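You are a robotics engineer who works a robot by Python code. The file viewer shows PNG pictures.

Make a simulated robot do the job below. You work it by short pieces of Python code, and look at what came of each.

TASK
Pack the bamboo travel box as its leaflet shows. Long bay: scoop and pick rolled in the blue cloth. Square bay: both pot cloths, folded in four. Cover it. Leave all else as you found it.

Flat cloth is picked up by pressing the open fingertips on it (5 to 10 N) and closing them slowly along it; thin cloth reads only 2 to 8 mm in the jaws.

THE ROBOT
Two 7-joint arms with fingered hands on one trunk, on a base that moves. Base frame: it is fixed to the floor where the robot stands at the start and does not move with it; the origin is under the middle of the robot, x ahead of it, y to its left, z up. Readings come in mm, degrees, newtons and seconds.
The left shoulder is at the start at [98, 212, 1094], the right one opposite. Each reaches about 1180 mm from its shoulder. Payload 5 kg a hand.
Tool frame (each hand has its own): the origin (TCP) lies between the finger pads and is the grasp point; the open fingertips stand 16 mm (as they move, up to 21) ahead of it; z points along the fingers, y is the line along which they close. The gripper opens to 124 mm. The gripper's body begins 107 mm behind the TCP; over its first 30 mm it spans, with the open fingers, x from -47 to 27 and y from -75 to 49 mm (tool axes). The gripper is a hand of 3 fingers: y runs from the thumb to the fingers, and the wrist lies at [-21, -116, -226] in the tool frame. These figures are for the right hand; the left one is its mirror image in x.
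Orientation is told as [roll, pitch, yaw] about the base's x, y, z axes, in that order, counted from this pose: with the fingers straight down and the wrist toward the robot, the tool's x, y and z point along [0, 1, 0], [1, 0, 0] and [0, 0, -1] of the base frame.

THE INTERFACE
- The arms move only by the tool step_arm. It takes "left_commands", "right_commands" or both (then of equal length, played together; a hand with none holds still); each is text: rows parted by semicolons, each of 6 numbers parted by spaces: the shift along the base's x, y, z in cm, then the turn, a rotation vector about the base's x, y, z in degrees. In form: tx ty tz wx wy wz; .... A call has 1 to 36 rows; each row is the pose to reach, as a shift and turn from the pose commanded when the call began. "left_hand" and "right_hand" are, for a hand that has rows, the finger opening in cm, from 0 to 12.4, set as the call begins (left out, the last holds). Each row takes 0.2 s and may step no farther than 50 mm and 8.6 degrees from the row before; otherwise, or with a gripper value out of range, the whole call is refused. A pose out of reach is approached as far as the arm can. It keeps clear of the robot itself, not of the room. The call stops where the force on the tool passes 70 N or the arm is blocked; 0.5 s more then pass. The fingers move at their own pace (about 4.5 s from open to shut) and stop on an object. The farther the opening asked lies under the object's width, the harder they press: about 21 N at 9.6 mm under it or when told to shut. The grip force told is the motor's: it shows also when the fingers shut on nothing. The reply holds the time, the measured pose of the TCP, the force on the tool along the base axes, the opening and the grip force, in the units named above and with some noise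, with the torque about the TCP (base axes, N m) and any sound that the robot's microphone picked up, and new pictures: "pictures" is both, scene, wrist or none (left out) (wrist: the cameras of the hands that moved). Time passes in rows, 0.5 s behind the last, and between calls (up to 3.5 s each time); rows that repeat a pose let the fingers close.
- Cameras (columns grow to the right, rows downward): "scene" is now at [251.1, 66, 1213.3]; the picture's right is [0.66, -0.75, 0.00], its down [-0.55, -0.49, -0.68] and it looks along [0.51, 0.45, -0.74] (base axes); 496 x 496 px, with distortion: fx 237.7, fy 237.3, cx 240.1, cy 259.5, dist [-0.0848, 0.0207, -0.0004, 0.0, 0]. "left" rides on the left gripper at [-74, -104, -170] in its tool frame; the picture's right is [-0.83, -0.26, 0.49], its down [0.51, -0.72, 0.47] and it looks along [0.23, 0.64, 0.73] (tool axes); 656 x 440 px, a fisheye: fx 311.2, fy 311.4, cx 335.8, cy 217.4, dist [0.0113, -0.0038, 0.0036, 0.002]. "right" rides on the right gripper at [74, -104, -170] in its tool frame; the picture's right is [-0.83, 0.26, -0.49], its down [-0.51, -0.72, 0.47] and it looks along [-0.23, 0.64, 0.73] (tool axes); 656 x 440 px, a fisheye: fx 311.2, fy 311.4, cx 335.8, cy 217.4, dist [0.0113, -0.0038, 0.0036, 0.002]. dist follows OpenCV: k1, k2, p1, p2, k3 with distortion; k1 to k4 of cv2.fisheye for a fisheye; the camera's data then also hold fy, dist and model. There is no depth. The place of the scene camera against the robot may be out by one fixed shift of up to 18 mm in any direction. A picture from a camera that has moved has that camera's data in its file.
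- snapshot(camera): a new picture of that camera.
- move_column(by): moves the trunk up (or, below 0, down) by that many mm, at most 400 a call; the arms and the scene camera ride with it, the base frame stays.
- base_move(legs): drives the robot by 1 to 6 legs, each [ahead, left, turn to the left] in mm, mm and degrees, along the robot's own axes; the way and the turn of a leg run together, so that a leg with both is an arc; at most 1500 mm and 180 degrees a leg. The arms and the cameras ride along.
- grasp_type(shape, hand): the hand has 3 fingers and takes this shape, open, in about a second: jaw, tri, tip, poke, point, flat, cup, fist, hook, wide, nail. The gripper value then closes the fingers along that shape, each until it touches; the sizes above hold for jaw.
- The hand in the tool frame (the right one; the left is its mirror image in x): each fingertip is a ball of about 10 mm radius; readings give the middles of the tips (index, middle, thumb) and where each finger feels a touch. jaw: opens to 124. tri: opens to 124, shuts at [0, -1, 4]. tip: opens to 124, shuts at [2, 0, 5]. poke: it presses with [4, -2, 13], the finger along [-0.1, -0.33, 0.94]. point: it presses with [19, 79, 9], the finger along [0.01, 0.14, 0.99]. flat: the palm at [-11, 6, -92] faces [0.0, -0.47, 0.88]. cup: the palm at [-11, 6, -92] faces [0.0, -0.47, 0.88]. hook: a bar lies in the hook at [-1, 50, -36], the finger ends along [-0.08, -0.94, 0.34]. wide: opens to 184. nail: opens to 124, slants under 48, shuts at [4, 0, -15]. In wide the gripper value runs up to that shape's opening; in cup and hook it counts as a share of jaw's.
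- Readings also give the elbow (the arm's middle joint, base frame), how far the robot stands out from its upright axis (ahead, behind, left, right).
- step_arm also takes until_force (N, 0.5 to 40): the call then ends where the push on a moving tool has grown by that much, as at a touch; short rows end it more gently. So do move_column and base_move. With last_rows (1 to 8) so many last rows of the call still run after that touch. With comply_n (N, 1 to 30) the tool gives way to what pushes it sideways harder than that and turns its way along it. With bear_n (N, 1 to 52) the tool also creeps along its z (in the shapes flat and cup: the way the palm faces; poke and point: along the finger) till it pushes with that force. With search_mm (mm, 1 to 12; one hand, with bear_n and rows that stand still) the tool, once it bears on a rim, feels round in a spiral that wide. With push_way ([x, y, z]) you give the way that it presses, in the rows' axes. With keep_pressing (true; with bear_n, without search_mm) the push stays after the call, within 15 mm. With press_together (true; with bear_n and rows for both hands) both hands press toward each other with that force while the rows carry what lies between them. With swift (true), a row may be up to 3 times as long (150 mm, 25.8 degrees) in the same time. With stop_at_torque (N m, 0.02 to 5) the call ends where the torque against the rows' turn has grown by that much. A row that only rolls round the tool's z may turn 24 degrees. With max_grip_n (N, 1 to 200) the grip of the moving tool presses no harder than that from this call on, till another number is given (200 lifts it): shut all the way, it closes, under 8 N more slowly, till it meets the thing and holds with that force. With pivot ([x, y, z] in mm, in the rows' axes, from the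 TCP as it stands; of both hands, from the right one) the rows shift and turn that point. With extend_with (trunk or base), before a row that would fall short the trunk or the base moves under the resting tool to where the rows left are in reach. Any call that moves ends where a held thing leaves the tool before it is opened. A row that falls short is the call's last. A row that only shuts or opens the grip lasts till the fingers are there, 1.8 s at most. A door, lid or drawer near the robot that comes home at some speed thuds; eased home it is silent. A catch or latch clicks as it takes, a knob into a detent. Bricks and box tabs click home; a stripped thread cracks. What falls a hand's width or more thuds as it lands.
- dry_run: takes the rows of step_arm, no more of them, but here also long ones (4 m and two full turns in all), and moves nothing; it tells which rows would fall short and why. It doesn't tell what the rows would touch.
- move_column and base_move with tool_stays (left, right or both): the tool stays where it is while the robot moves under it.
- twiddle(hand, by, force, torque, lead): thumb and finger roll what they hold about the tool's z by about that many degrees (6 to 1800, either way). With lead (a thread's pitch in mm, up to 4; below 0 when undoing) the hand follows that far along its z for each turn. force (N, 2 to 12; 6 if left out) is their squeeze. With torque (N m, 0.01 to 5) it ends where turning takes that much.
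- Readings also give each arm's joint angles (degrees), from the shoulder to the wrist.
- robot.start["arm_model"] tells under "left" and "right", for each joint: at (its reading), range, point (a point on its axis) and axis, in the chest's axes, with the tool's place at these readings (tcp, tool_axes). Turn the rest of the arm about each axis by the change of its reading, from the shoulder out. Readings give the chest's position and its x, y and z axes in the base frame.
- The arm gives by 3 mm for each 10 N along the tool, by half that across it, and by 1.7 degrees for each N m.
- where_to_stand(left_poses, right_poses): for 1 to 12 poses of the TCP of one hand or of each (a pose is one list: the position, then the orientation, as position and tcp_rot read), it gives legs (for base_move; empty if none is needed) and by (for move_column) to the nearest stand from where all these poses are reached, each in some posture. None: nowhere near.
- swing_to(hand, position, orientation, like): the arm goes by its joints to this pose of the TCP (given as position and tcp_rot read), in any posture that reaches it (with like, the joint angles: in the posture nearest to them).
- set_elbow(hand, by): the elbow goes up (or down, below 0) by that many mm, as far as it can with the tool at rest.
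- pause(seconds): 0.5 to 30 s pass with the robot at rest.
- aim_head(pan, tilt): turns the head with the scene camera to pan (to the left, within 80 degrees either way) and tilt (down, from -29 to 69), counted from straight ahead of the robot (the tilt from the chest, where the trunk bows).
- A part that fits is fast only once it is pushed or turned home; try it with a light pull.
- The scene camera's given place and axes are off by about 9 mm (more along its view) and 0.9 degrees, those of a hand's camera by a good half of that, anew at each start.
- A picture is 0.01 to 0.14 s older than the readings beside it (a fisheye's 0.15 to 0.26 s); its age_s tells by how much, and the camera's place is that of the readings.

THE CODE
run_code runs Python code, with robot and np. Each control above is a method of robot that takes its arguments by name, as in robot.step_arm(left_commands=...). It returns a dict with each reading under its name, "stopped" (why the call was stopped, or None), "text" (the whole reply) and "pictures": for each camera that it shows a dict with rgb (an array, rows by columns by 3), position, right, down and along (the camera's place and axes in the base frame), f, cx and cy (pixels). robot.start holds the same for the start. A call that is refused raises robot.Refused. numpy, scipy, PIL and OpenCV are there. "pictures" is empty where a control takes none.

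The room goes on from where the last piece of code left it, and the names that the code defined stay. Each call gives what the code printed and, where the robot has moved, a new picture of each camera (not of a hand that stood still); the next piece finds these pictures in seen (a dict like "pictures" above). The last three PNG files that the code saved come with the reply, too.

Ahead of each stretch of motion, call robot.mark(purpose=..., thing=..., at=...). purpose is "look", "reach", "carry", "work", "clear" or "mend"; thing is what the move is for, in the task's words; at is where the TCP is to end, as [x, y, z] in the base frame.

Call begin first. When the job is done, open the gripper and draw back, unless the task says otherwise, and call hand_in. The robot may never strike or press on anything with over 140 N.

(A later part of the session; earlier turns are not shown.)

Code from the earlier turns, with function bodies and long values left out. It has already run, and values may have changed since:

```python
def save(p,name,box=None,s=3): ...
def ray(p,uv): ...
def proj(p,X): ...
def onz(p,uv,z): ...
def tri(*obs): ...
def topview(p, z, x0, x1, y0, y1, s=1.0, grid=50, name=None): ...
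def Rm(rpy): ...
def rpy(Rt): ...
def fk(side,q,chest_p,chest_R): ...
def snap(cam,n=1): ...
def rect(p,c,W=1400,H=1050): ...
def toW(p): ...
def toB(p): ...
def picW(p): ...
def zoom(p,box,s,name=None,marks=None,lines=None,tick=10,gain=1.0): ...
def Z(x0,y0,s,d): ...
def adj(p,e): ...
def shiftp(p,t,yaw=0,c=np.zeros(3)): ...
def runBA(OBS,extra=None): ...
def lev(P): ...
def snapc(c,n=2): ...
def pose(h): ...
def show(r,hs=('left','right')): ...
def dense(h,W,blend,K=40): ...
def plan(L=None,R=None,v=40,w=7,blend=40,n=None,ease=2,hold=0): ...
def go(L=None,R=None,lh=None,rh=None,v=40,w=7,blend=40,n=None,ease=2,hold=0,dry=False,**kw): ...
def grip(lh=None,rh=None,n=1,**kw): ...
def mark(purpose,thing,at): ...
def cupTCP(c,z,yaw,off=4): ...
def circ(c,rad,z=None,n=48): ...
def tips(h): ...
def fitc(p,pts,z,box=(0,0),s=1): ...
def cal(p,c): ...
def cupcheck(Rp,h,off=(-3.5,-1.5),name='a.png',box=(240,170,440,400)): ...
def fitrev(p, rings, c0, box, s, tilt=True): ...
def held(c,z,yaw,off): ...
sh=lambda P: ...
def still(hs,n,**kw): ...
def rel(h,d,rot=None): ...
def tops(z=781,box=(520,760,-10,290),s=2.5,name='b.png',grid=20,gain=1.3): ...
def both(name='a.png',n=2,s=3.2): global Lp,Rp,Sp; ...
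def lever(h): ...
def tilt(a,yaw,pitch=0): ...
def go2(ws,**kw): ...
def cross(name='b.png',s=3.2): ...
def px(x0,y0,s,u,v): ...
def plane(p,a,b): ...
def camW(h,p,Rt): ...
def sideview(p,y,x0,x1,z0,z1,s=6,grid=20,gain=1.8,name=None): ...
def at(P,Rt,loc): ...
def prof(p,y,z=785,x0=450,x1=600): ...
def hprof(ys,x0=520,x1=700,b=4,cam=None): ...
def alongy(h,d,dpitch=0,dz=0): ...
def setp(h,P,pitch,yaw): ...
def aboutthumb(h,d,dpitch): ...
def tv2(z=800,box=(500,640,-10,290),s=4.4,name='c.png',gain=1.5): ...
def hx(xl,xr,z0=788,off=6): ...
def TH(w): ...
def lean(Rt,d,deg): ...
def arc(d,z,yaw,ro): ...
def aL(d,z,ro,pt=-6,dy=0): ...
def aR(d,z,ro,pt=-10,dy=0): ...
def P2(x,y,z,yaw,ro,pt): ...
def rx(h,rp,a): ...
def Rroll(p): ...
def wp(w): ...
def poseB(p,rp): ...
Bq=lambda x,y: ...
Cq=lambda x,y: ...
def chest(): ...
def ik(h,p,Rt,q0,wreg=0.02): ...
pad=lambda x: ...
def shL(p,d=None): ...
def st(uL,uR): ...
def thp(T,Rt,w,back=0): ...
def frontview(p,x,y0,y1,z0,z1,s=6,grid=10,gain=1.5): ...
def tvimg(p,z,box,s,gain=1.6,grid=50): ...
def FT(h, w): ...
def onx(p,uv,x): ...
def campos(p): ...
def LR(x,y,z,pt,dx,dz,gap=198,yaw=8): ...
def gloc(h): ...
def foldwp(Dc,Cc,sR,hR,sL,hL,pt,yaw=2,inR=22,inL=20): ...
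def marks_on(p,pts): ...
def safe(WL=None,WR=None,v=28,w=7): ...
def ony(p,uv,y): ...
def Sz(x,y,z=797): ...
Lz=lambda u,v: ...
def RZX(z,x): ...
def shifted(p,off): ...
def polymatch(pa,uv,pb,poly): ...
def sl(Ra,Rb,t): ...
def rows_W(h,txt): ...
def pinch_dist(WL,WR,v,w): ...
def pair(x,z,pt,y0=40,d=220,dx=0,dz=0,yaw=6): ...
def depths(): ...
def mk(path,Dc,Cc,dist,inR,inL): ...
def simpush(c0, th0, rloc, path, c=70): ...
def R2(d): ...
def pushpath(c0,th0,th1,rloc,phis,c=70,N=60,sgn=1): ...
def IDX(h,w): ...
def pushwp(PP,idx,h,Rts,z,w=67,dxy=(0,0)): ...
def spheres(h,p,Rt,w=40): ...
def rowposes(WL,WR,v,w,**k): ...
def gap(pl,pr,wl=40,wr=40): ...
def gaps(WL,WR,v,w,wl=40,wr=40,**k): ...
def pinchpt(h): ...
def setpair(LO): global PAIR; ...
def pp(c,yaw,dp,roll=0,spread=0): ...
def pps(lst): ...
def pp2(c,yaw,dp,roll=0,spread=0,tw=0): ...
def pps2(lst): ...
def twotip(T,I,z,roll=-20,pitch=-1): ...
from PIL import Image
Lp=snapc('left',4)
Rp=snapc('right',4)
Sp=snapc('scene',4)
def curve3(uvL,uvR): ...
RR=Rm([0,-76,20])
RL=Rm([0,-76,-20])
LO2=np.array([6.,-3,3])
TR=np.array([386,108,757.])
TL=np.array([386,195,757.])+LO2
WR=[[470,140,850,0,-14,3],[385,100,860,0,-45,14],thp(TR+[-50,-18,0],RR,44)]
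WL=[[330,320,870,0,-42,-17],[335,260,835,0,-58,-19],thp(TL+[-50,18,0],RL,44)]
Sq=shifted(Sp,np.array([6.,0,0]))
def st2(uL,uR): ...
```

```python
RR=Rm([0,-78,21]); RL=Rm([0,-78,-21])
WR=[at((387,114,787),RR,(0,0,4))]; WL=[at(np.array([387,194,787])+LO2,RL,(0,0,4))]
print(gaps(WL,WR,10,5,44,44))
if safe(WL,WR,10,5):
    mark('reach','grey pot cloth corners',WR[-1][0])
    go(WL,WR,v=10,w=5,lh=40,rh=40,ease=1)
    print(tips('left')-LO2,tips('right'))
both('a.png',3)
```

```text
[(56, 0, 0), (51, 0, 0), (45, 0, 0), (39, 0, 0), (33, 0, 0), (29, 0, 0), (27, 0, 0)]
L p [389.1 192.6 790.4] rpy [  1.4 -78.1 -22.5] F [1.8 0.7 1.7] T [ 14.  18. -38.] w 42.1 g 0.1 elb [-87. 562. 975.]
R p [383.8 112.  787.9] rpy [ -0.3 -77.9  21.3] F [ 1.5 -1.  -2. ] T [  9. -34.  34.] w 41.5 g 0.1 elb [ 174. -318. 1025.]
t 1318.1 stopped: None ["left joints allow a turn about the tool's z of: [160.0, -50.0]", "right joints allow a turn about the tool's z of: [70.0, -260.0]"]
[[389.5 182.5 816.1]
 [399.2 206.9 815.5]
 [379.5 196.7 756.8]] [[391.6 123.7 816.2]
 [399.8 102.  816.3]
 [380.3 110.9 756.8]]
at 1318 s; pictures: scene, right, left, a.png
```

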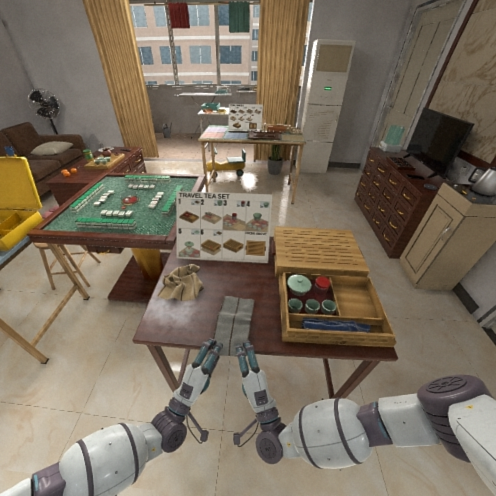

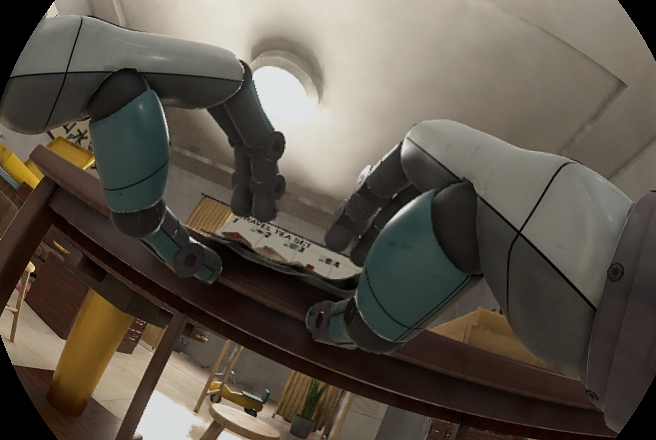

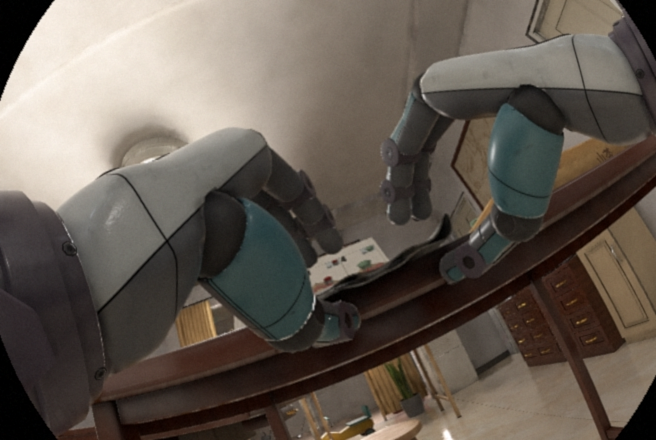

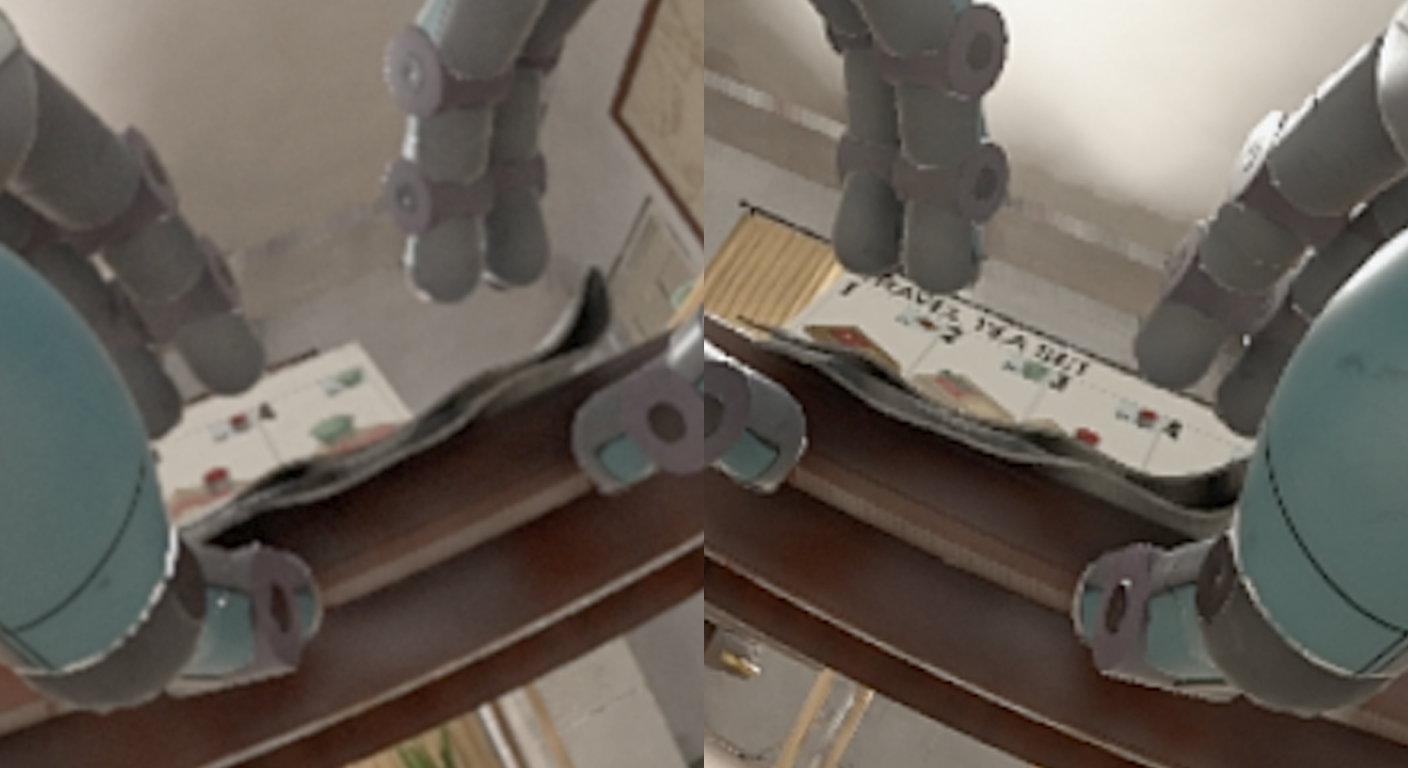

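```python
Ls=shifted(Lp,LO2)
print(ony(Ls,(446,213),97), ony(Rp,(200.5,229.5),212))
print(tri((Ls,(446,213)),(Rp,(360,271))))
pts=[(x,194,781) for x in (365,375,385,395)]+[(x,114,781) for x in (365,375,385,395)]
Image.fromarray(np.hstack([zoom(Ls,(300,190,470,330),5.2,gain=1.9,tick=0,marks=pts),zoom(Rp,(190,190,360,330),5.2,gain=1.9,tick=0,marks=pts)])).save('b.png')
```

```text
[380.4  97.  796.5] [370.9 212.  773.6]
(array([373.8, 100.3, 793.2]), array([0.7, 0.7]))
at 1318 s; pictures: b.png
```

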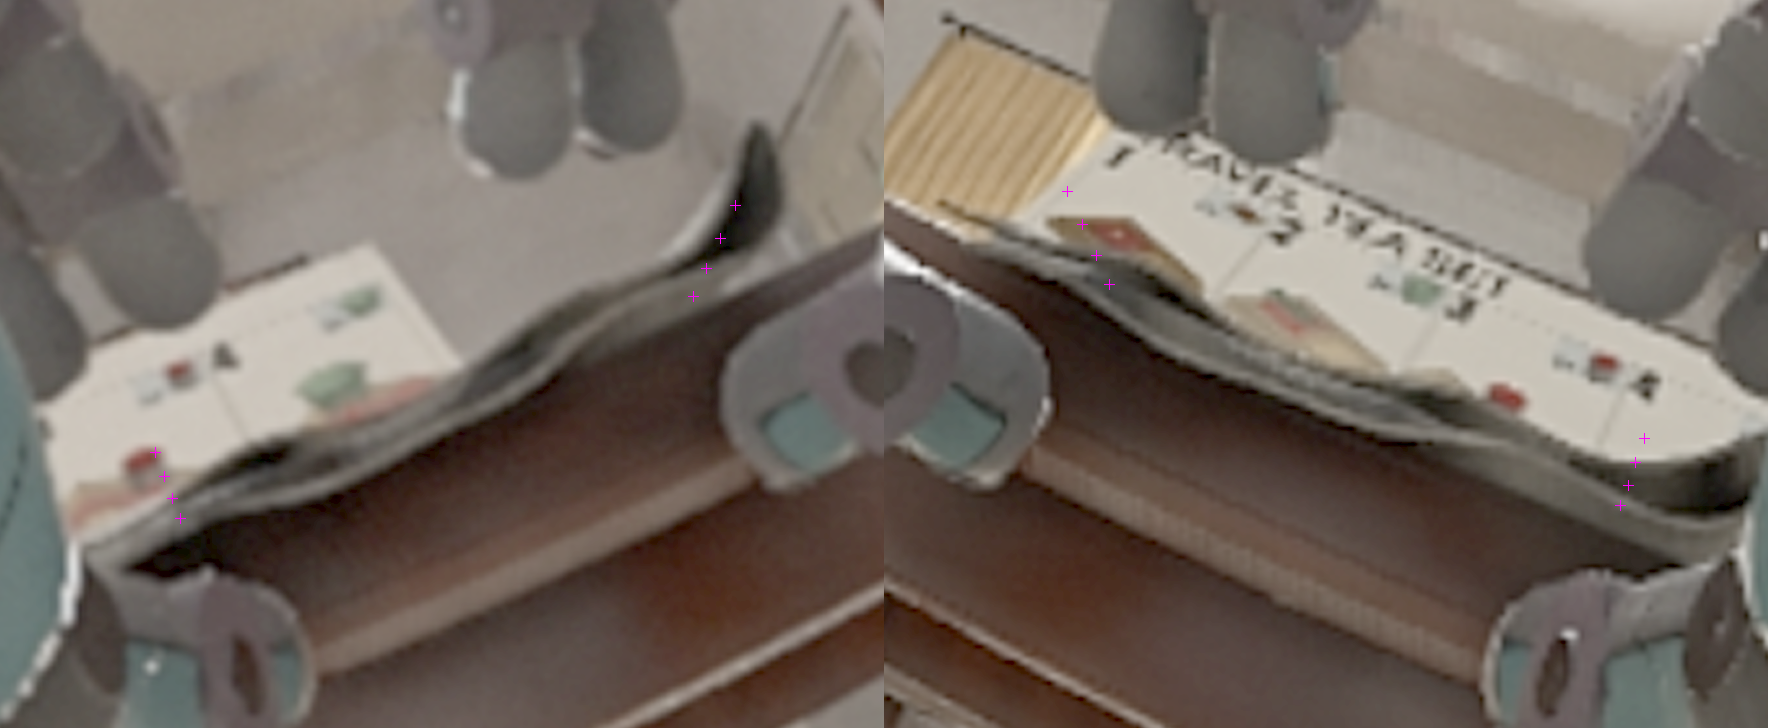

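```python
mark('work','grey pot cloth',pose('right')[0])
grip(lh=0,rh=0,n=1,max_grip_n=16)
print(tips('left')-LO2,tips('right'))
both('a.png',3)
Sq=shifted(Sp,np.array([6.,0,0]))
Image.fromarray(tvimg(Sq,784,(350,650,40,260),3,gain=1.6,grid=20)).save('s.png')
c0,yaw0=setpair(LO2)
```

```text
L p [389.1 192.8 790.7] rpy [  1.5 -78.1 -22.7] F [1.8 0.3 3.4] T [ 14.  12. -37.] w 0.0 g 16.0 elb [-87. 562. 975.]
R p [383.8 112.  788.2] rpy [ -0.7 -77.9  21.7] F [ 1.8 -0.9  0.3] T [  4. -36.  36.] w 0.0 g 16.7 elb [ 174. -318. 1025.]
t 1321.0 stopped: None ["left joints allow a turn about the tool's z of: [160.0, -50.0]", "right joints allow a turn about the tool's z of: [70.0, -260.0]"]
[[387.3 185.  793.9]
 [395.  208.1 792.6]
 [386.9 195.  776.5]] [[386.  122.5 793. ]
 [396.8  99.6 792.7]
 [385.3 112.9 775.3]]
centre [388.7 153.9 784.5] yaw -0.4 roll 0.5 d 83.8
at 1321 s; pictures: scene, right, left, a.png, s.png
```

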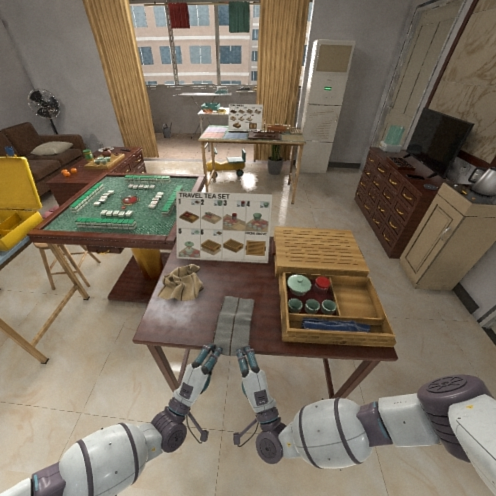

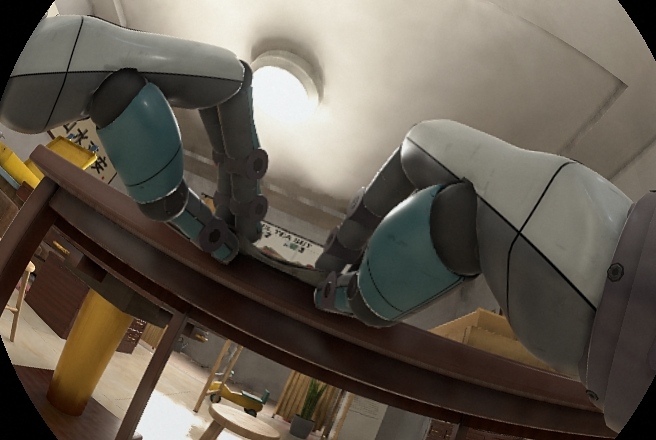

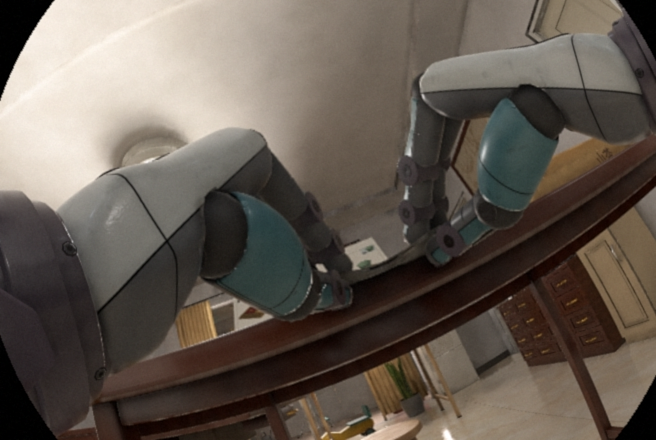

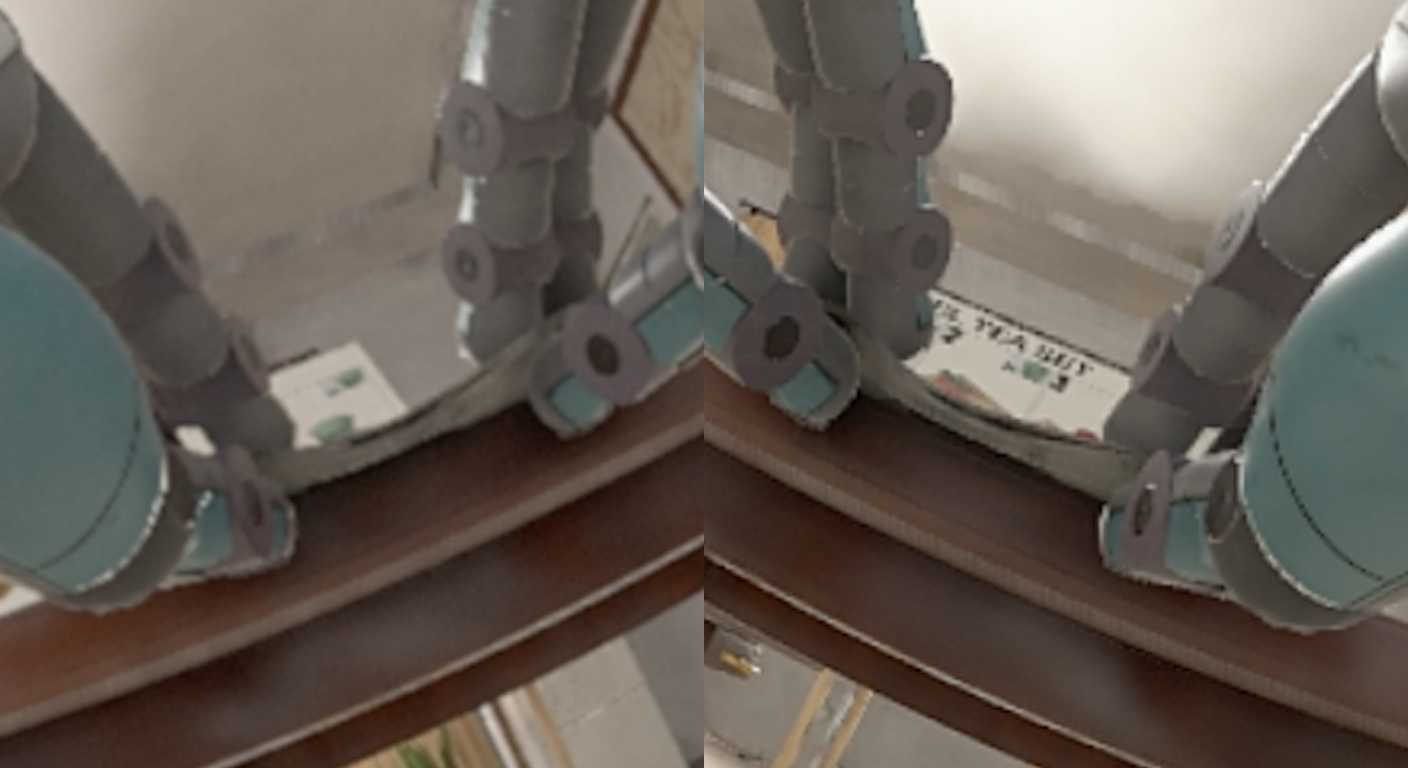

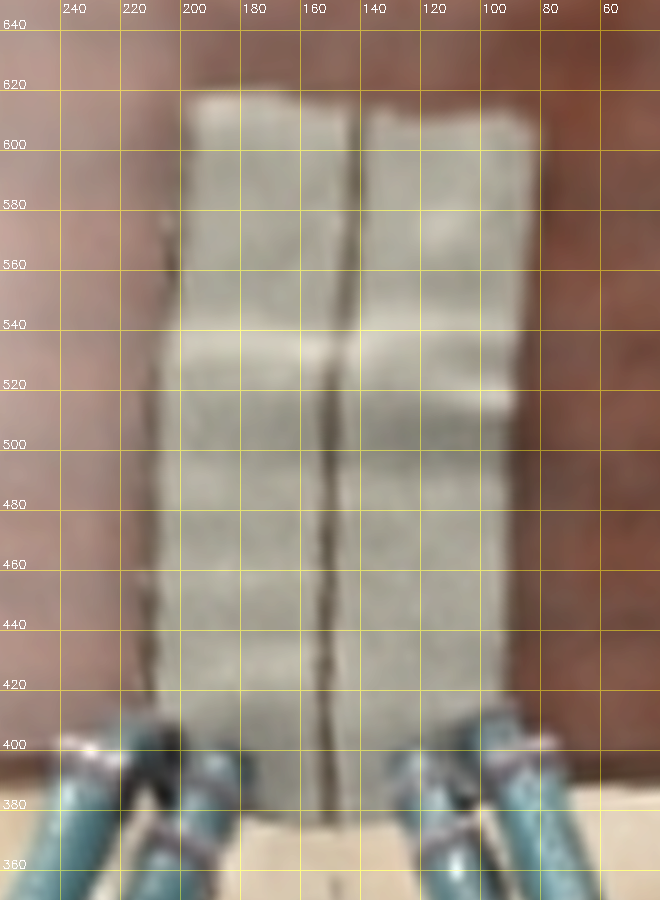

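```python
lst=[((391,153.5,812),-0.5,9,0,1),((422,152,856),-1,36,0,2),((468,149,878),-2,62,0,3),((515,146,879),-3,84,0,3),((558,143,863),-3.5,102,0,3),((582,142,838),-3.5,113,0,3)]
WL,WR=pps(lst)
print(gaps(WL,WR,16,6,2,2)[::3])
if safe(WL,WR,16,6):
    mark('work','grey pot cloth',WR[-1][0])
    go(WL,WR,v=16,w=6,blend=15)
print(tips('left')-LO2,tips('right'))
both('a.png',3)
Sq=shifted(Sp,np.array([6.,0,0]))
Image.fromarray(tvimg(Sq,790,(400,700,40,260),3,gain=1.6,grid=20)).save('s.png')
Image.fromarray(np.hstack([zoom(Lp,(290,150,560,420),3.3,gain=1.7,tick=20),zoom(Rp,(110,150,380,420),3.3,gain=1.7,tick=20)])).save('b.png')
```

```text
[(30, 0, 0), (31, 0, 0), (32, 0, 0), (32, 0, 0), (33, 0, 0), (33, 0, 0), (33, 0, 0), (33, 0, 0)]
L p [595.3 180.8 845.8] rpy [-23.   34.   -8.1] F [ 1.  -3.1 -0.4] T [-15.  18.  -4.] w 0.0 g 16.3 elb [ 258.  520. 1152.]
R p [584.6 100.  841.6] rpy [24.7 34.   2.7] F [ 1.7  5.1 -0.4] T [-27.  20.  12.] w 0.0 g 15.8 elb [ 333. -307. 1261.]
t 1326.1 stopped: None ["left joints allow a turn about the tool's z of: [80.0, -100.0]", "right joints allow a turn about the tool's z of: [100.0, -100.0]"]
[[594.6 172.3 836.1]
 [587.8 197.  831.4]
 [579.6 183.4 844.4]] [[588.5 110.1 836.7]
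 [581.3  87.3 830.7]
 [572.7 102.3 846.1]]
at 1326 s; pictures: scene, right, left, a.png, s.png, b.png
```

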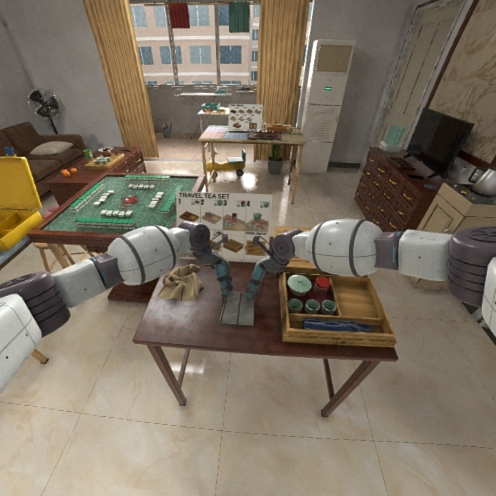

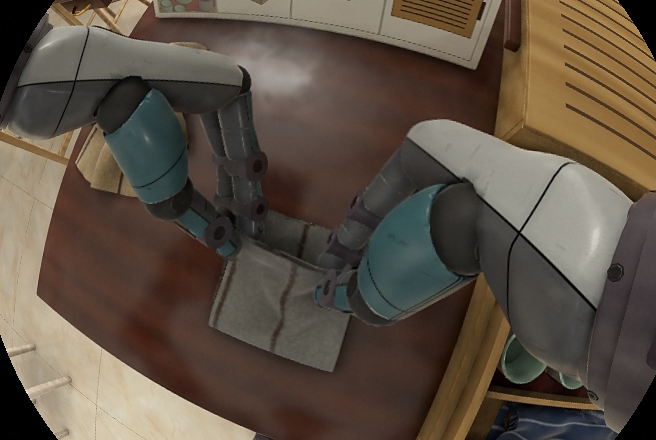

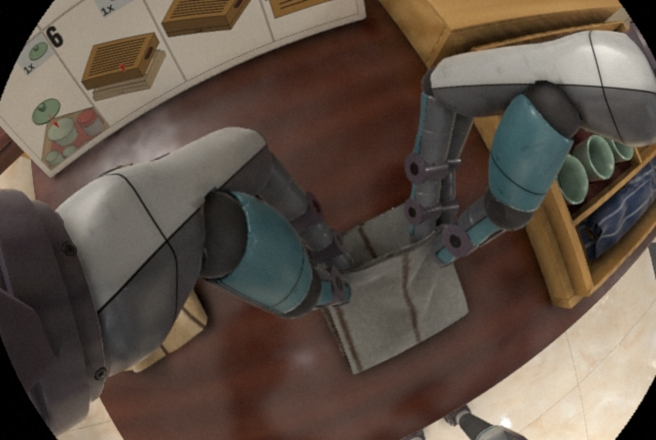

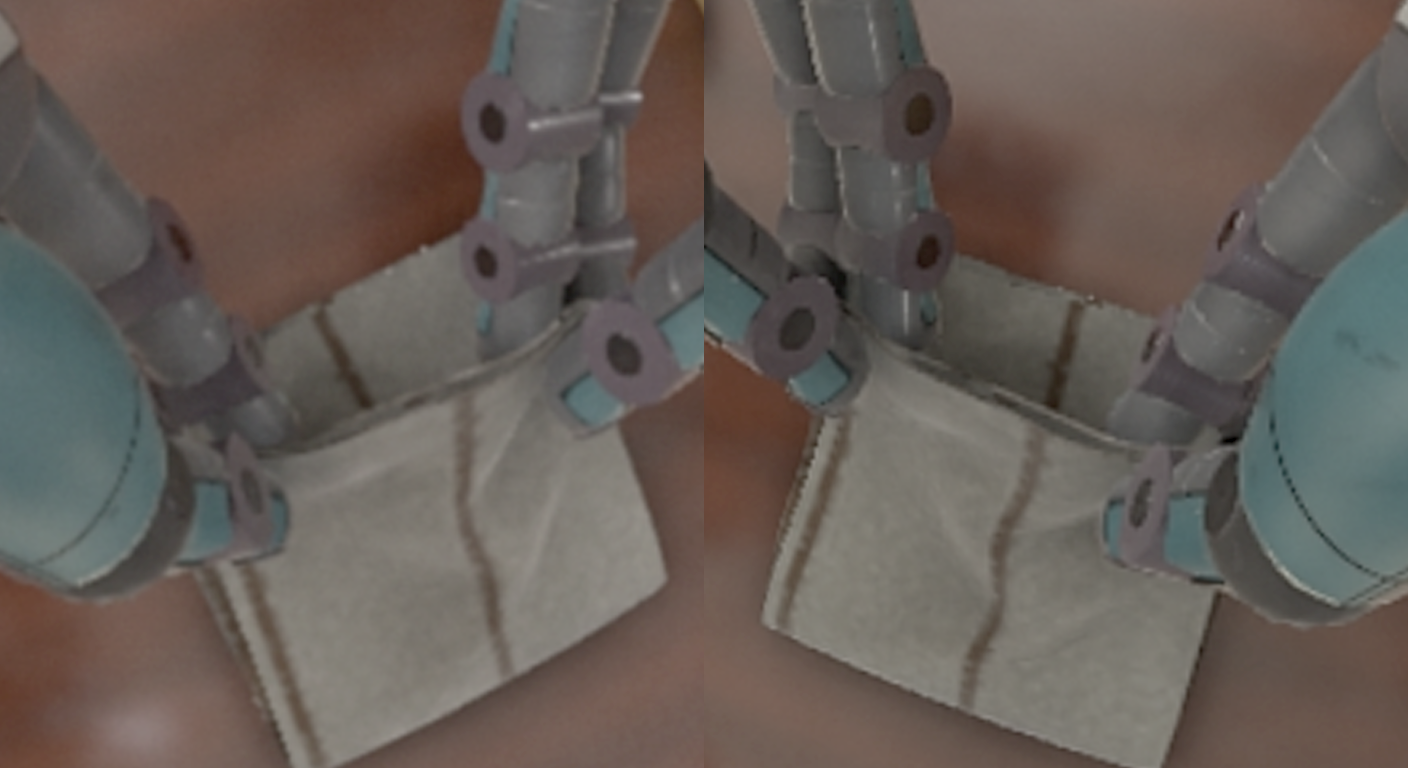

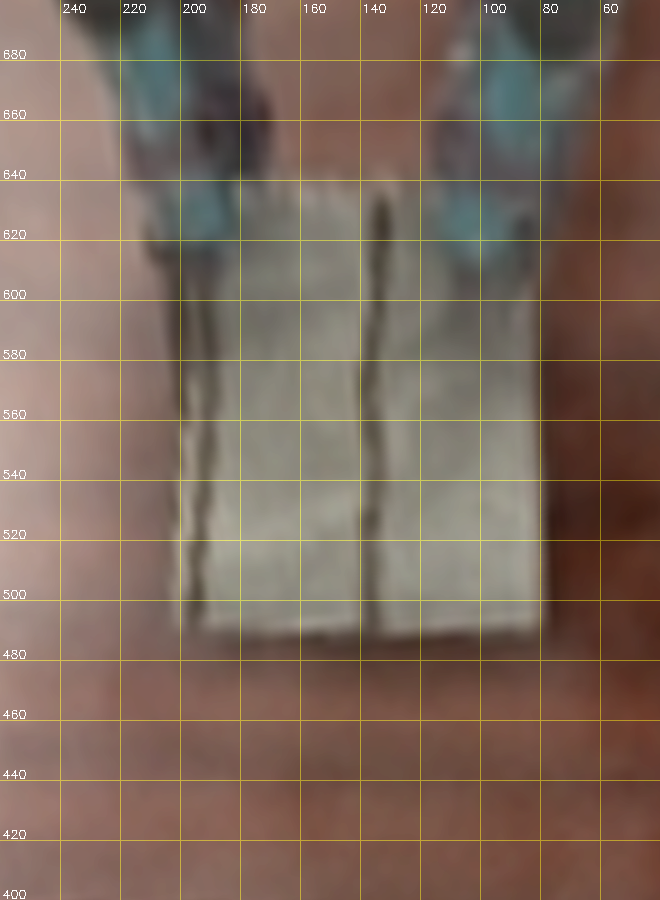

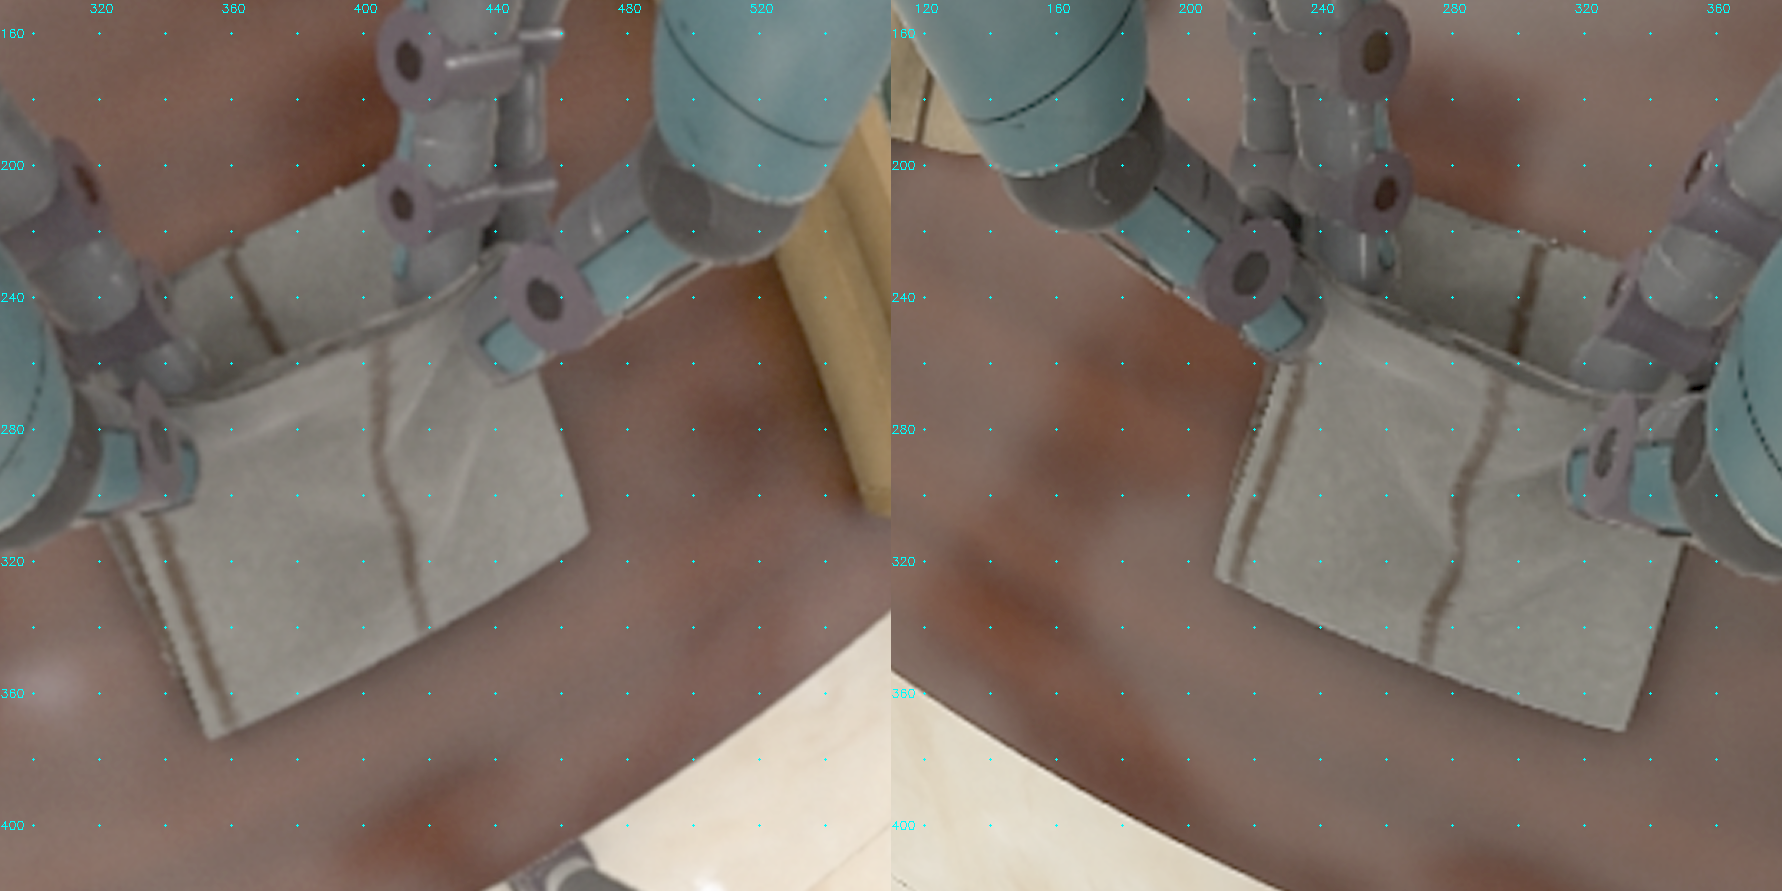

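```python
for nm,a,b in [('far stripe',(360,225),(307,224)),('held stripe',(405,254),(294,262)),('fold L',(354,374),(208,325)),('fold R',(468,312),(332,372)),('fold stripe',(419,341),(272,352))]:
    print(nm,st(a,b),st2(a,b))
print(onz(shL(Lp),(392,207),783),onz(Rp,(272,211),783),onz(Rp,(332,230),783))
print(pinchpt('left')-LO2,pinchpt('right'))
```

```text
far stripe (array([612.9, 139. , 808.6]), array([0.6, 0.6])) (array([613.4, 141. , 797.5]), array([0.7, 0.7]))
held stripe (array([583.2, 129.1, 864.2]), array([1.8, 1.8])) (array([582.4, 130.6, 856.1]), array([2.1, 2.1]))
fold L (array([500.3, 195.9, 803.8]), array([0., 0.])) (array([494.9, 201. , 791.4]), array([0.5, 0.5]))
fold R (array([498.4,  80.1, 794.5]), array([0.4, 0.4])) (array([494. ,  79.6, 784.1]), array([0.9, 0.9]))
fold stripe (array([500.3, 134. , 802. ]), array([0., 0.])) (array([495.4, 135.8, 790.8]), array([0.5, 0.5]))
[615.6 101.5 783. ] [616.  178.3 783. ] [616.9 120.6 783. ]
[585.4 184.  839.1] [578.8 100.5 839.9]
at 1326 s; pictures: none, as the robot has not moved
```

```python
lst=[((590,142,826),-2,116,0,0),((594,142,817),-1.5,118,0,0)]
WL,WR=pps(lst)
if safe(WL,WR,7,4):
    mark('work','grey pot cloth',WR[-1][0])
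    go(WL,WR,v=7,w=4,blend=4,ease=1)
print(tips('left')-LO2,tips('right'))
both('a.png',3)
Image.fromarray(np.hstack([tvimg(shifted(Lp,np.array([6,-5,3.])),787,(460,660,50,230),4,gain=1.6,grid=20),tvimg(Rp,787,(460,660,50,230),4,gain=1.6,grid=20)])).save('b.png')
```

```text
L p [606.7 181.4 823.2] rpy [-23.7  39.1  -7. ] F [ 1.4 -3.5 -0.6] T [-17.  24.  -4.] w 0.0 g 16.2 elb [ 272.  489. 1146.]
R p [599.8 100.2 818.4] rpy [24.7 38.9  4.9] F [ 1.1  6.1 -0.3] T [-35.  14.  15.] w 0.0 g 16.5 elb [ 338. -271. 1233.]
t 1327.5 stopped: None ["left joints allow a turn about the tool's z of: [70.0, -80.0]", "right joints allow a turn about the tool's z of: [80.0, -70.0]"]
[[605.7 173.  813.1]
 [597.8 197.6 809. ]
 [591.2 183.7 822.6]] [[602.9 110.4 813.2]
 [596.   87.4 807.8]
 [588.2 102.  823.9]]
at 1328 s; pictures: scene, right, left, a.png, b.png
```

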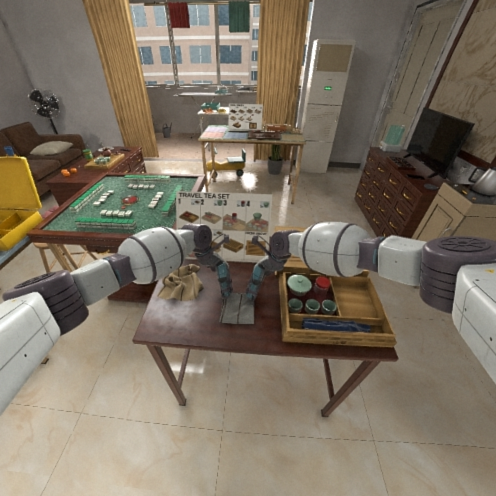

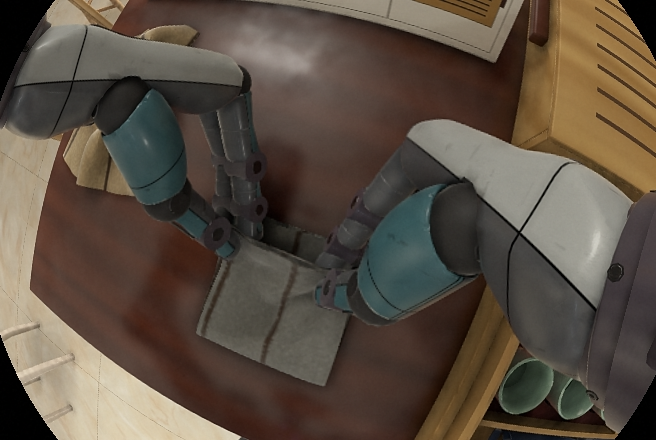

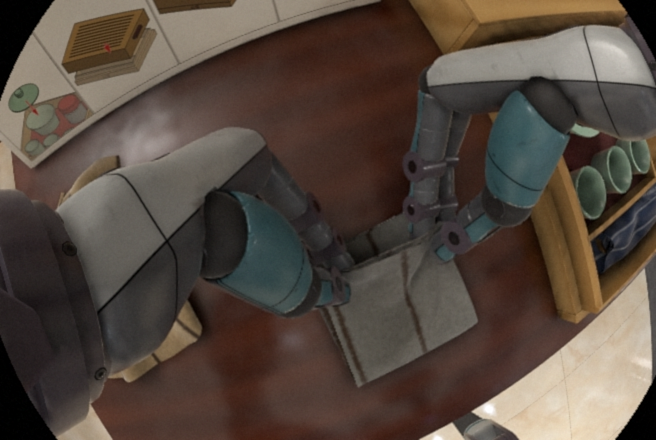

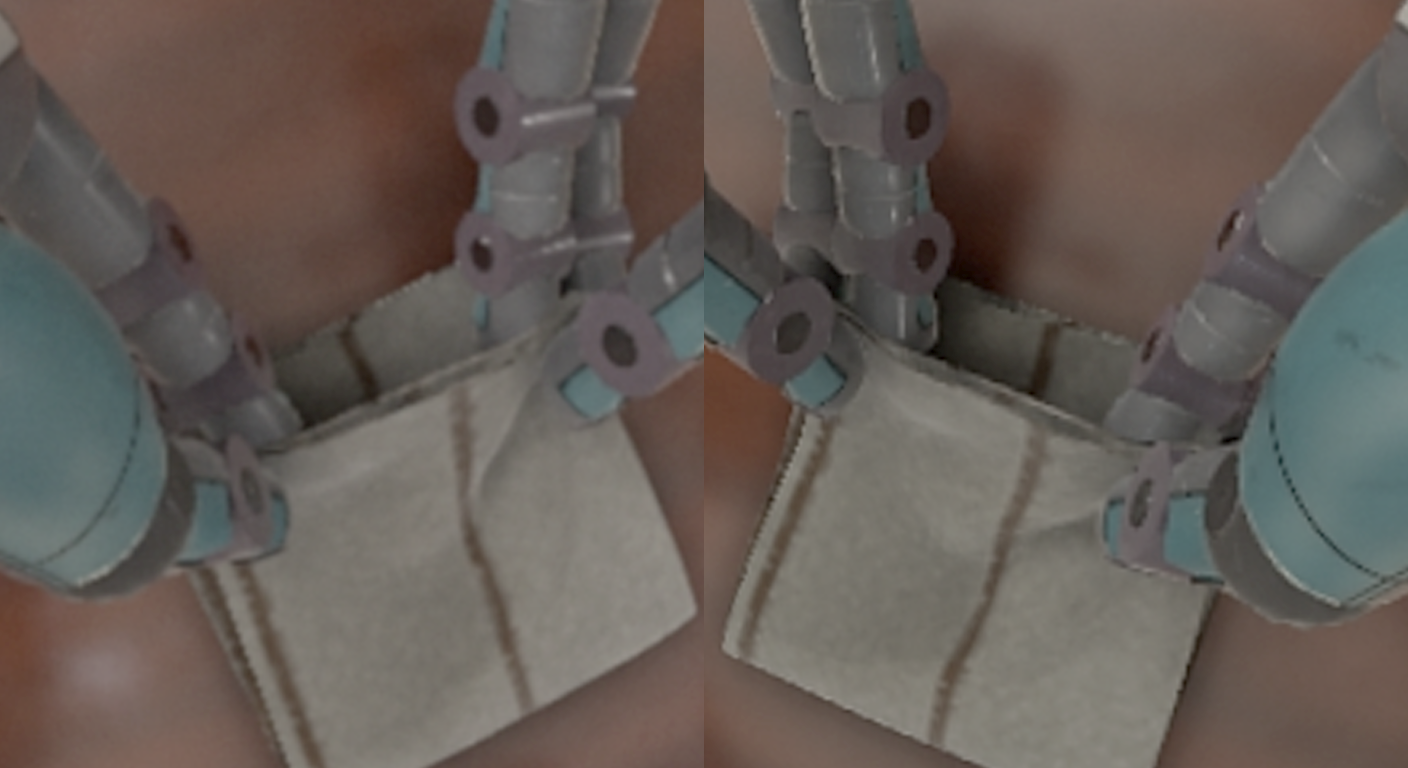

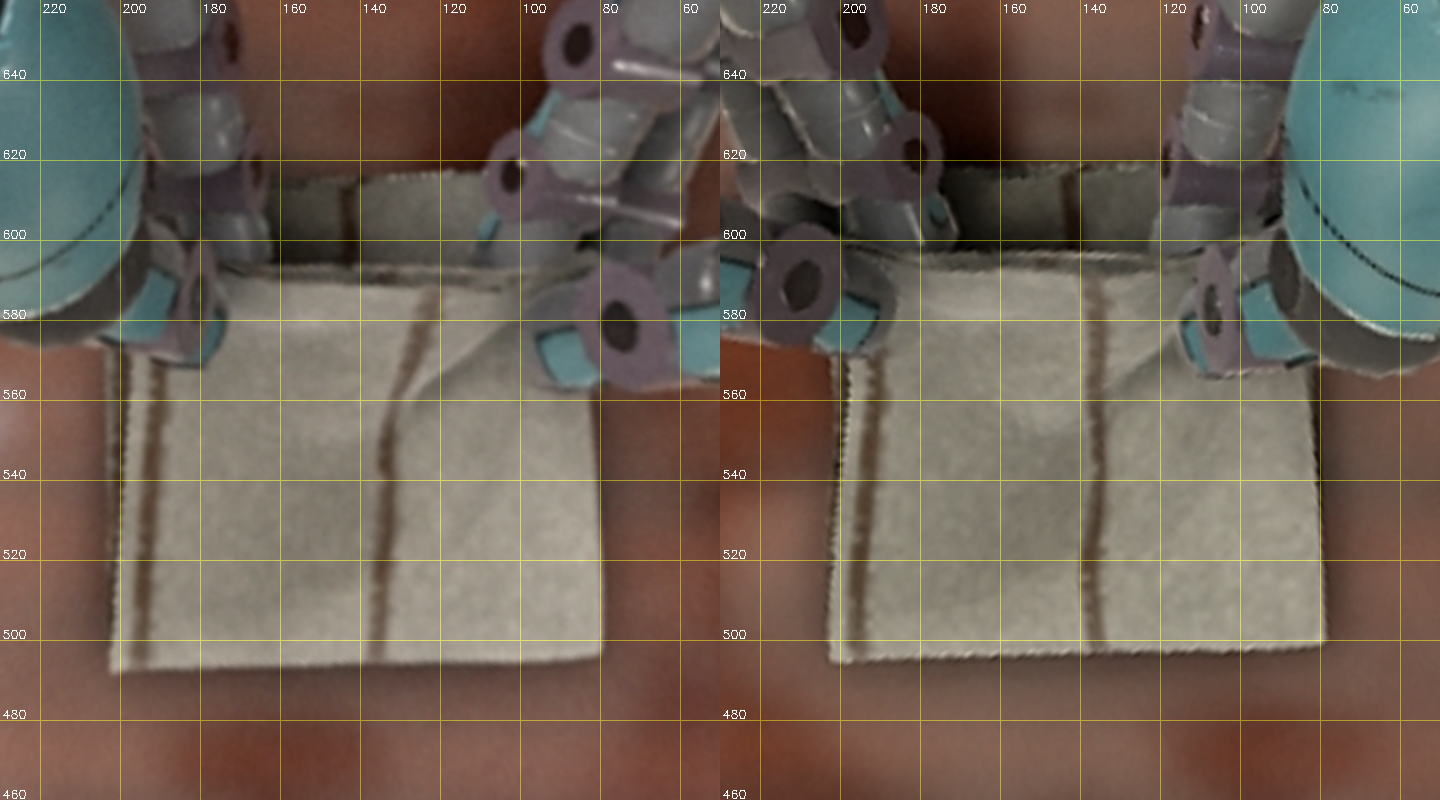

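```python
pl,Rl=pose('left'); pr,Rr=pose('right')
mark('clear','grey pot cloth',pr+[35,0,60])
go([(pl+[0,-1,3],Rl)],[(pr+[0,1,3],Rr)],lh=20,rh=20,n=3,hold=1)
WL=[(pl+[34,2,12],Rl),(pl+[44,22,62],Rl)]; WR=[(pr+[34,-2,12],Rr),(pr+[44,-12,62],Rr)]
if safe(WL,WR,12,6): go(WL,WR,v=[8,18],w=6,blend=8)
both('a.png',4)
Image.fromarray(np.hstack([tvimg(shifted(Lp,np.array([6,-5,3.])),787,(460,660,50,230),4,gain=1.6,grid=20),tvimg(Rp,787,(460,660,50,230),4,gain=1.6,grid=20)])).save('b.png')
```

```text
L p [607.4 180.9 825.8] rpy [-23.5  39.   -6.9] F [ 1.3  0.5 -0.9] T [-20.  23.  -4.] w 21.3 g 0.1 elb [ 273.  488. 1146.]
R p [599.1  99.6 820. ] rpy [24.7 38.9  4.9] F [ 1.3  2.2 -0.3] T [-31.  21.  16.] w 21.1 g 0.1 elb [ 338. -273. 1233.]
t 1329.7 stopped: None ["left joints allow a turn about the tool's z of: [70.0, -90.0]", "right joints allow a turn about the tool's z of: [80.0, -80.0]"]
L p [650.1 204.  885.8] rpy [-23.6  39.   -6.9] F [ 1.5  0.3 -1.1] T [-17.  26.  -6.] w 21.3 g 0.0 elb [ 294.  479. 1177.]
R p [643.5  88.3 881. ] rpy [24.6 38.9  4.9] F [ 1.2  2.4 -0.2] T [-34.  20.  17.] w 20.8 g 0.0 elb [ 348. -264. 1260.]
t 1332.3 stopped: None ["left joints allow a turn about the tool's z of: [60.0, -80.0]", "right joints allow a turn about the tool's z of: [70.0, -70.0]"]
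at 1332 s; pictures: scene, right, left, a.png, b.png
```

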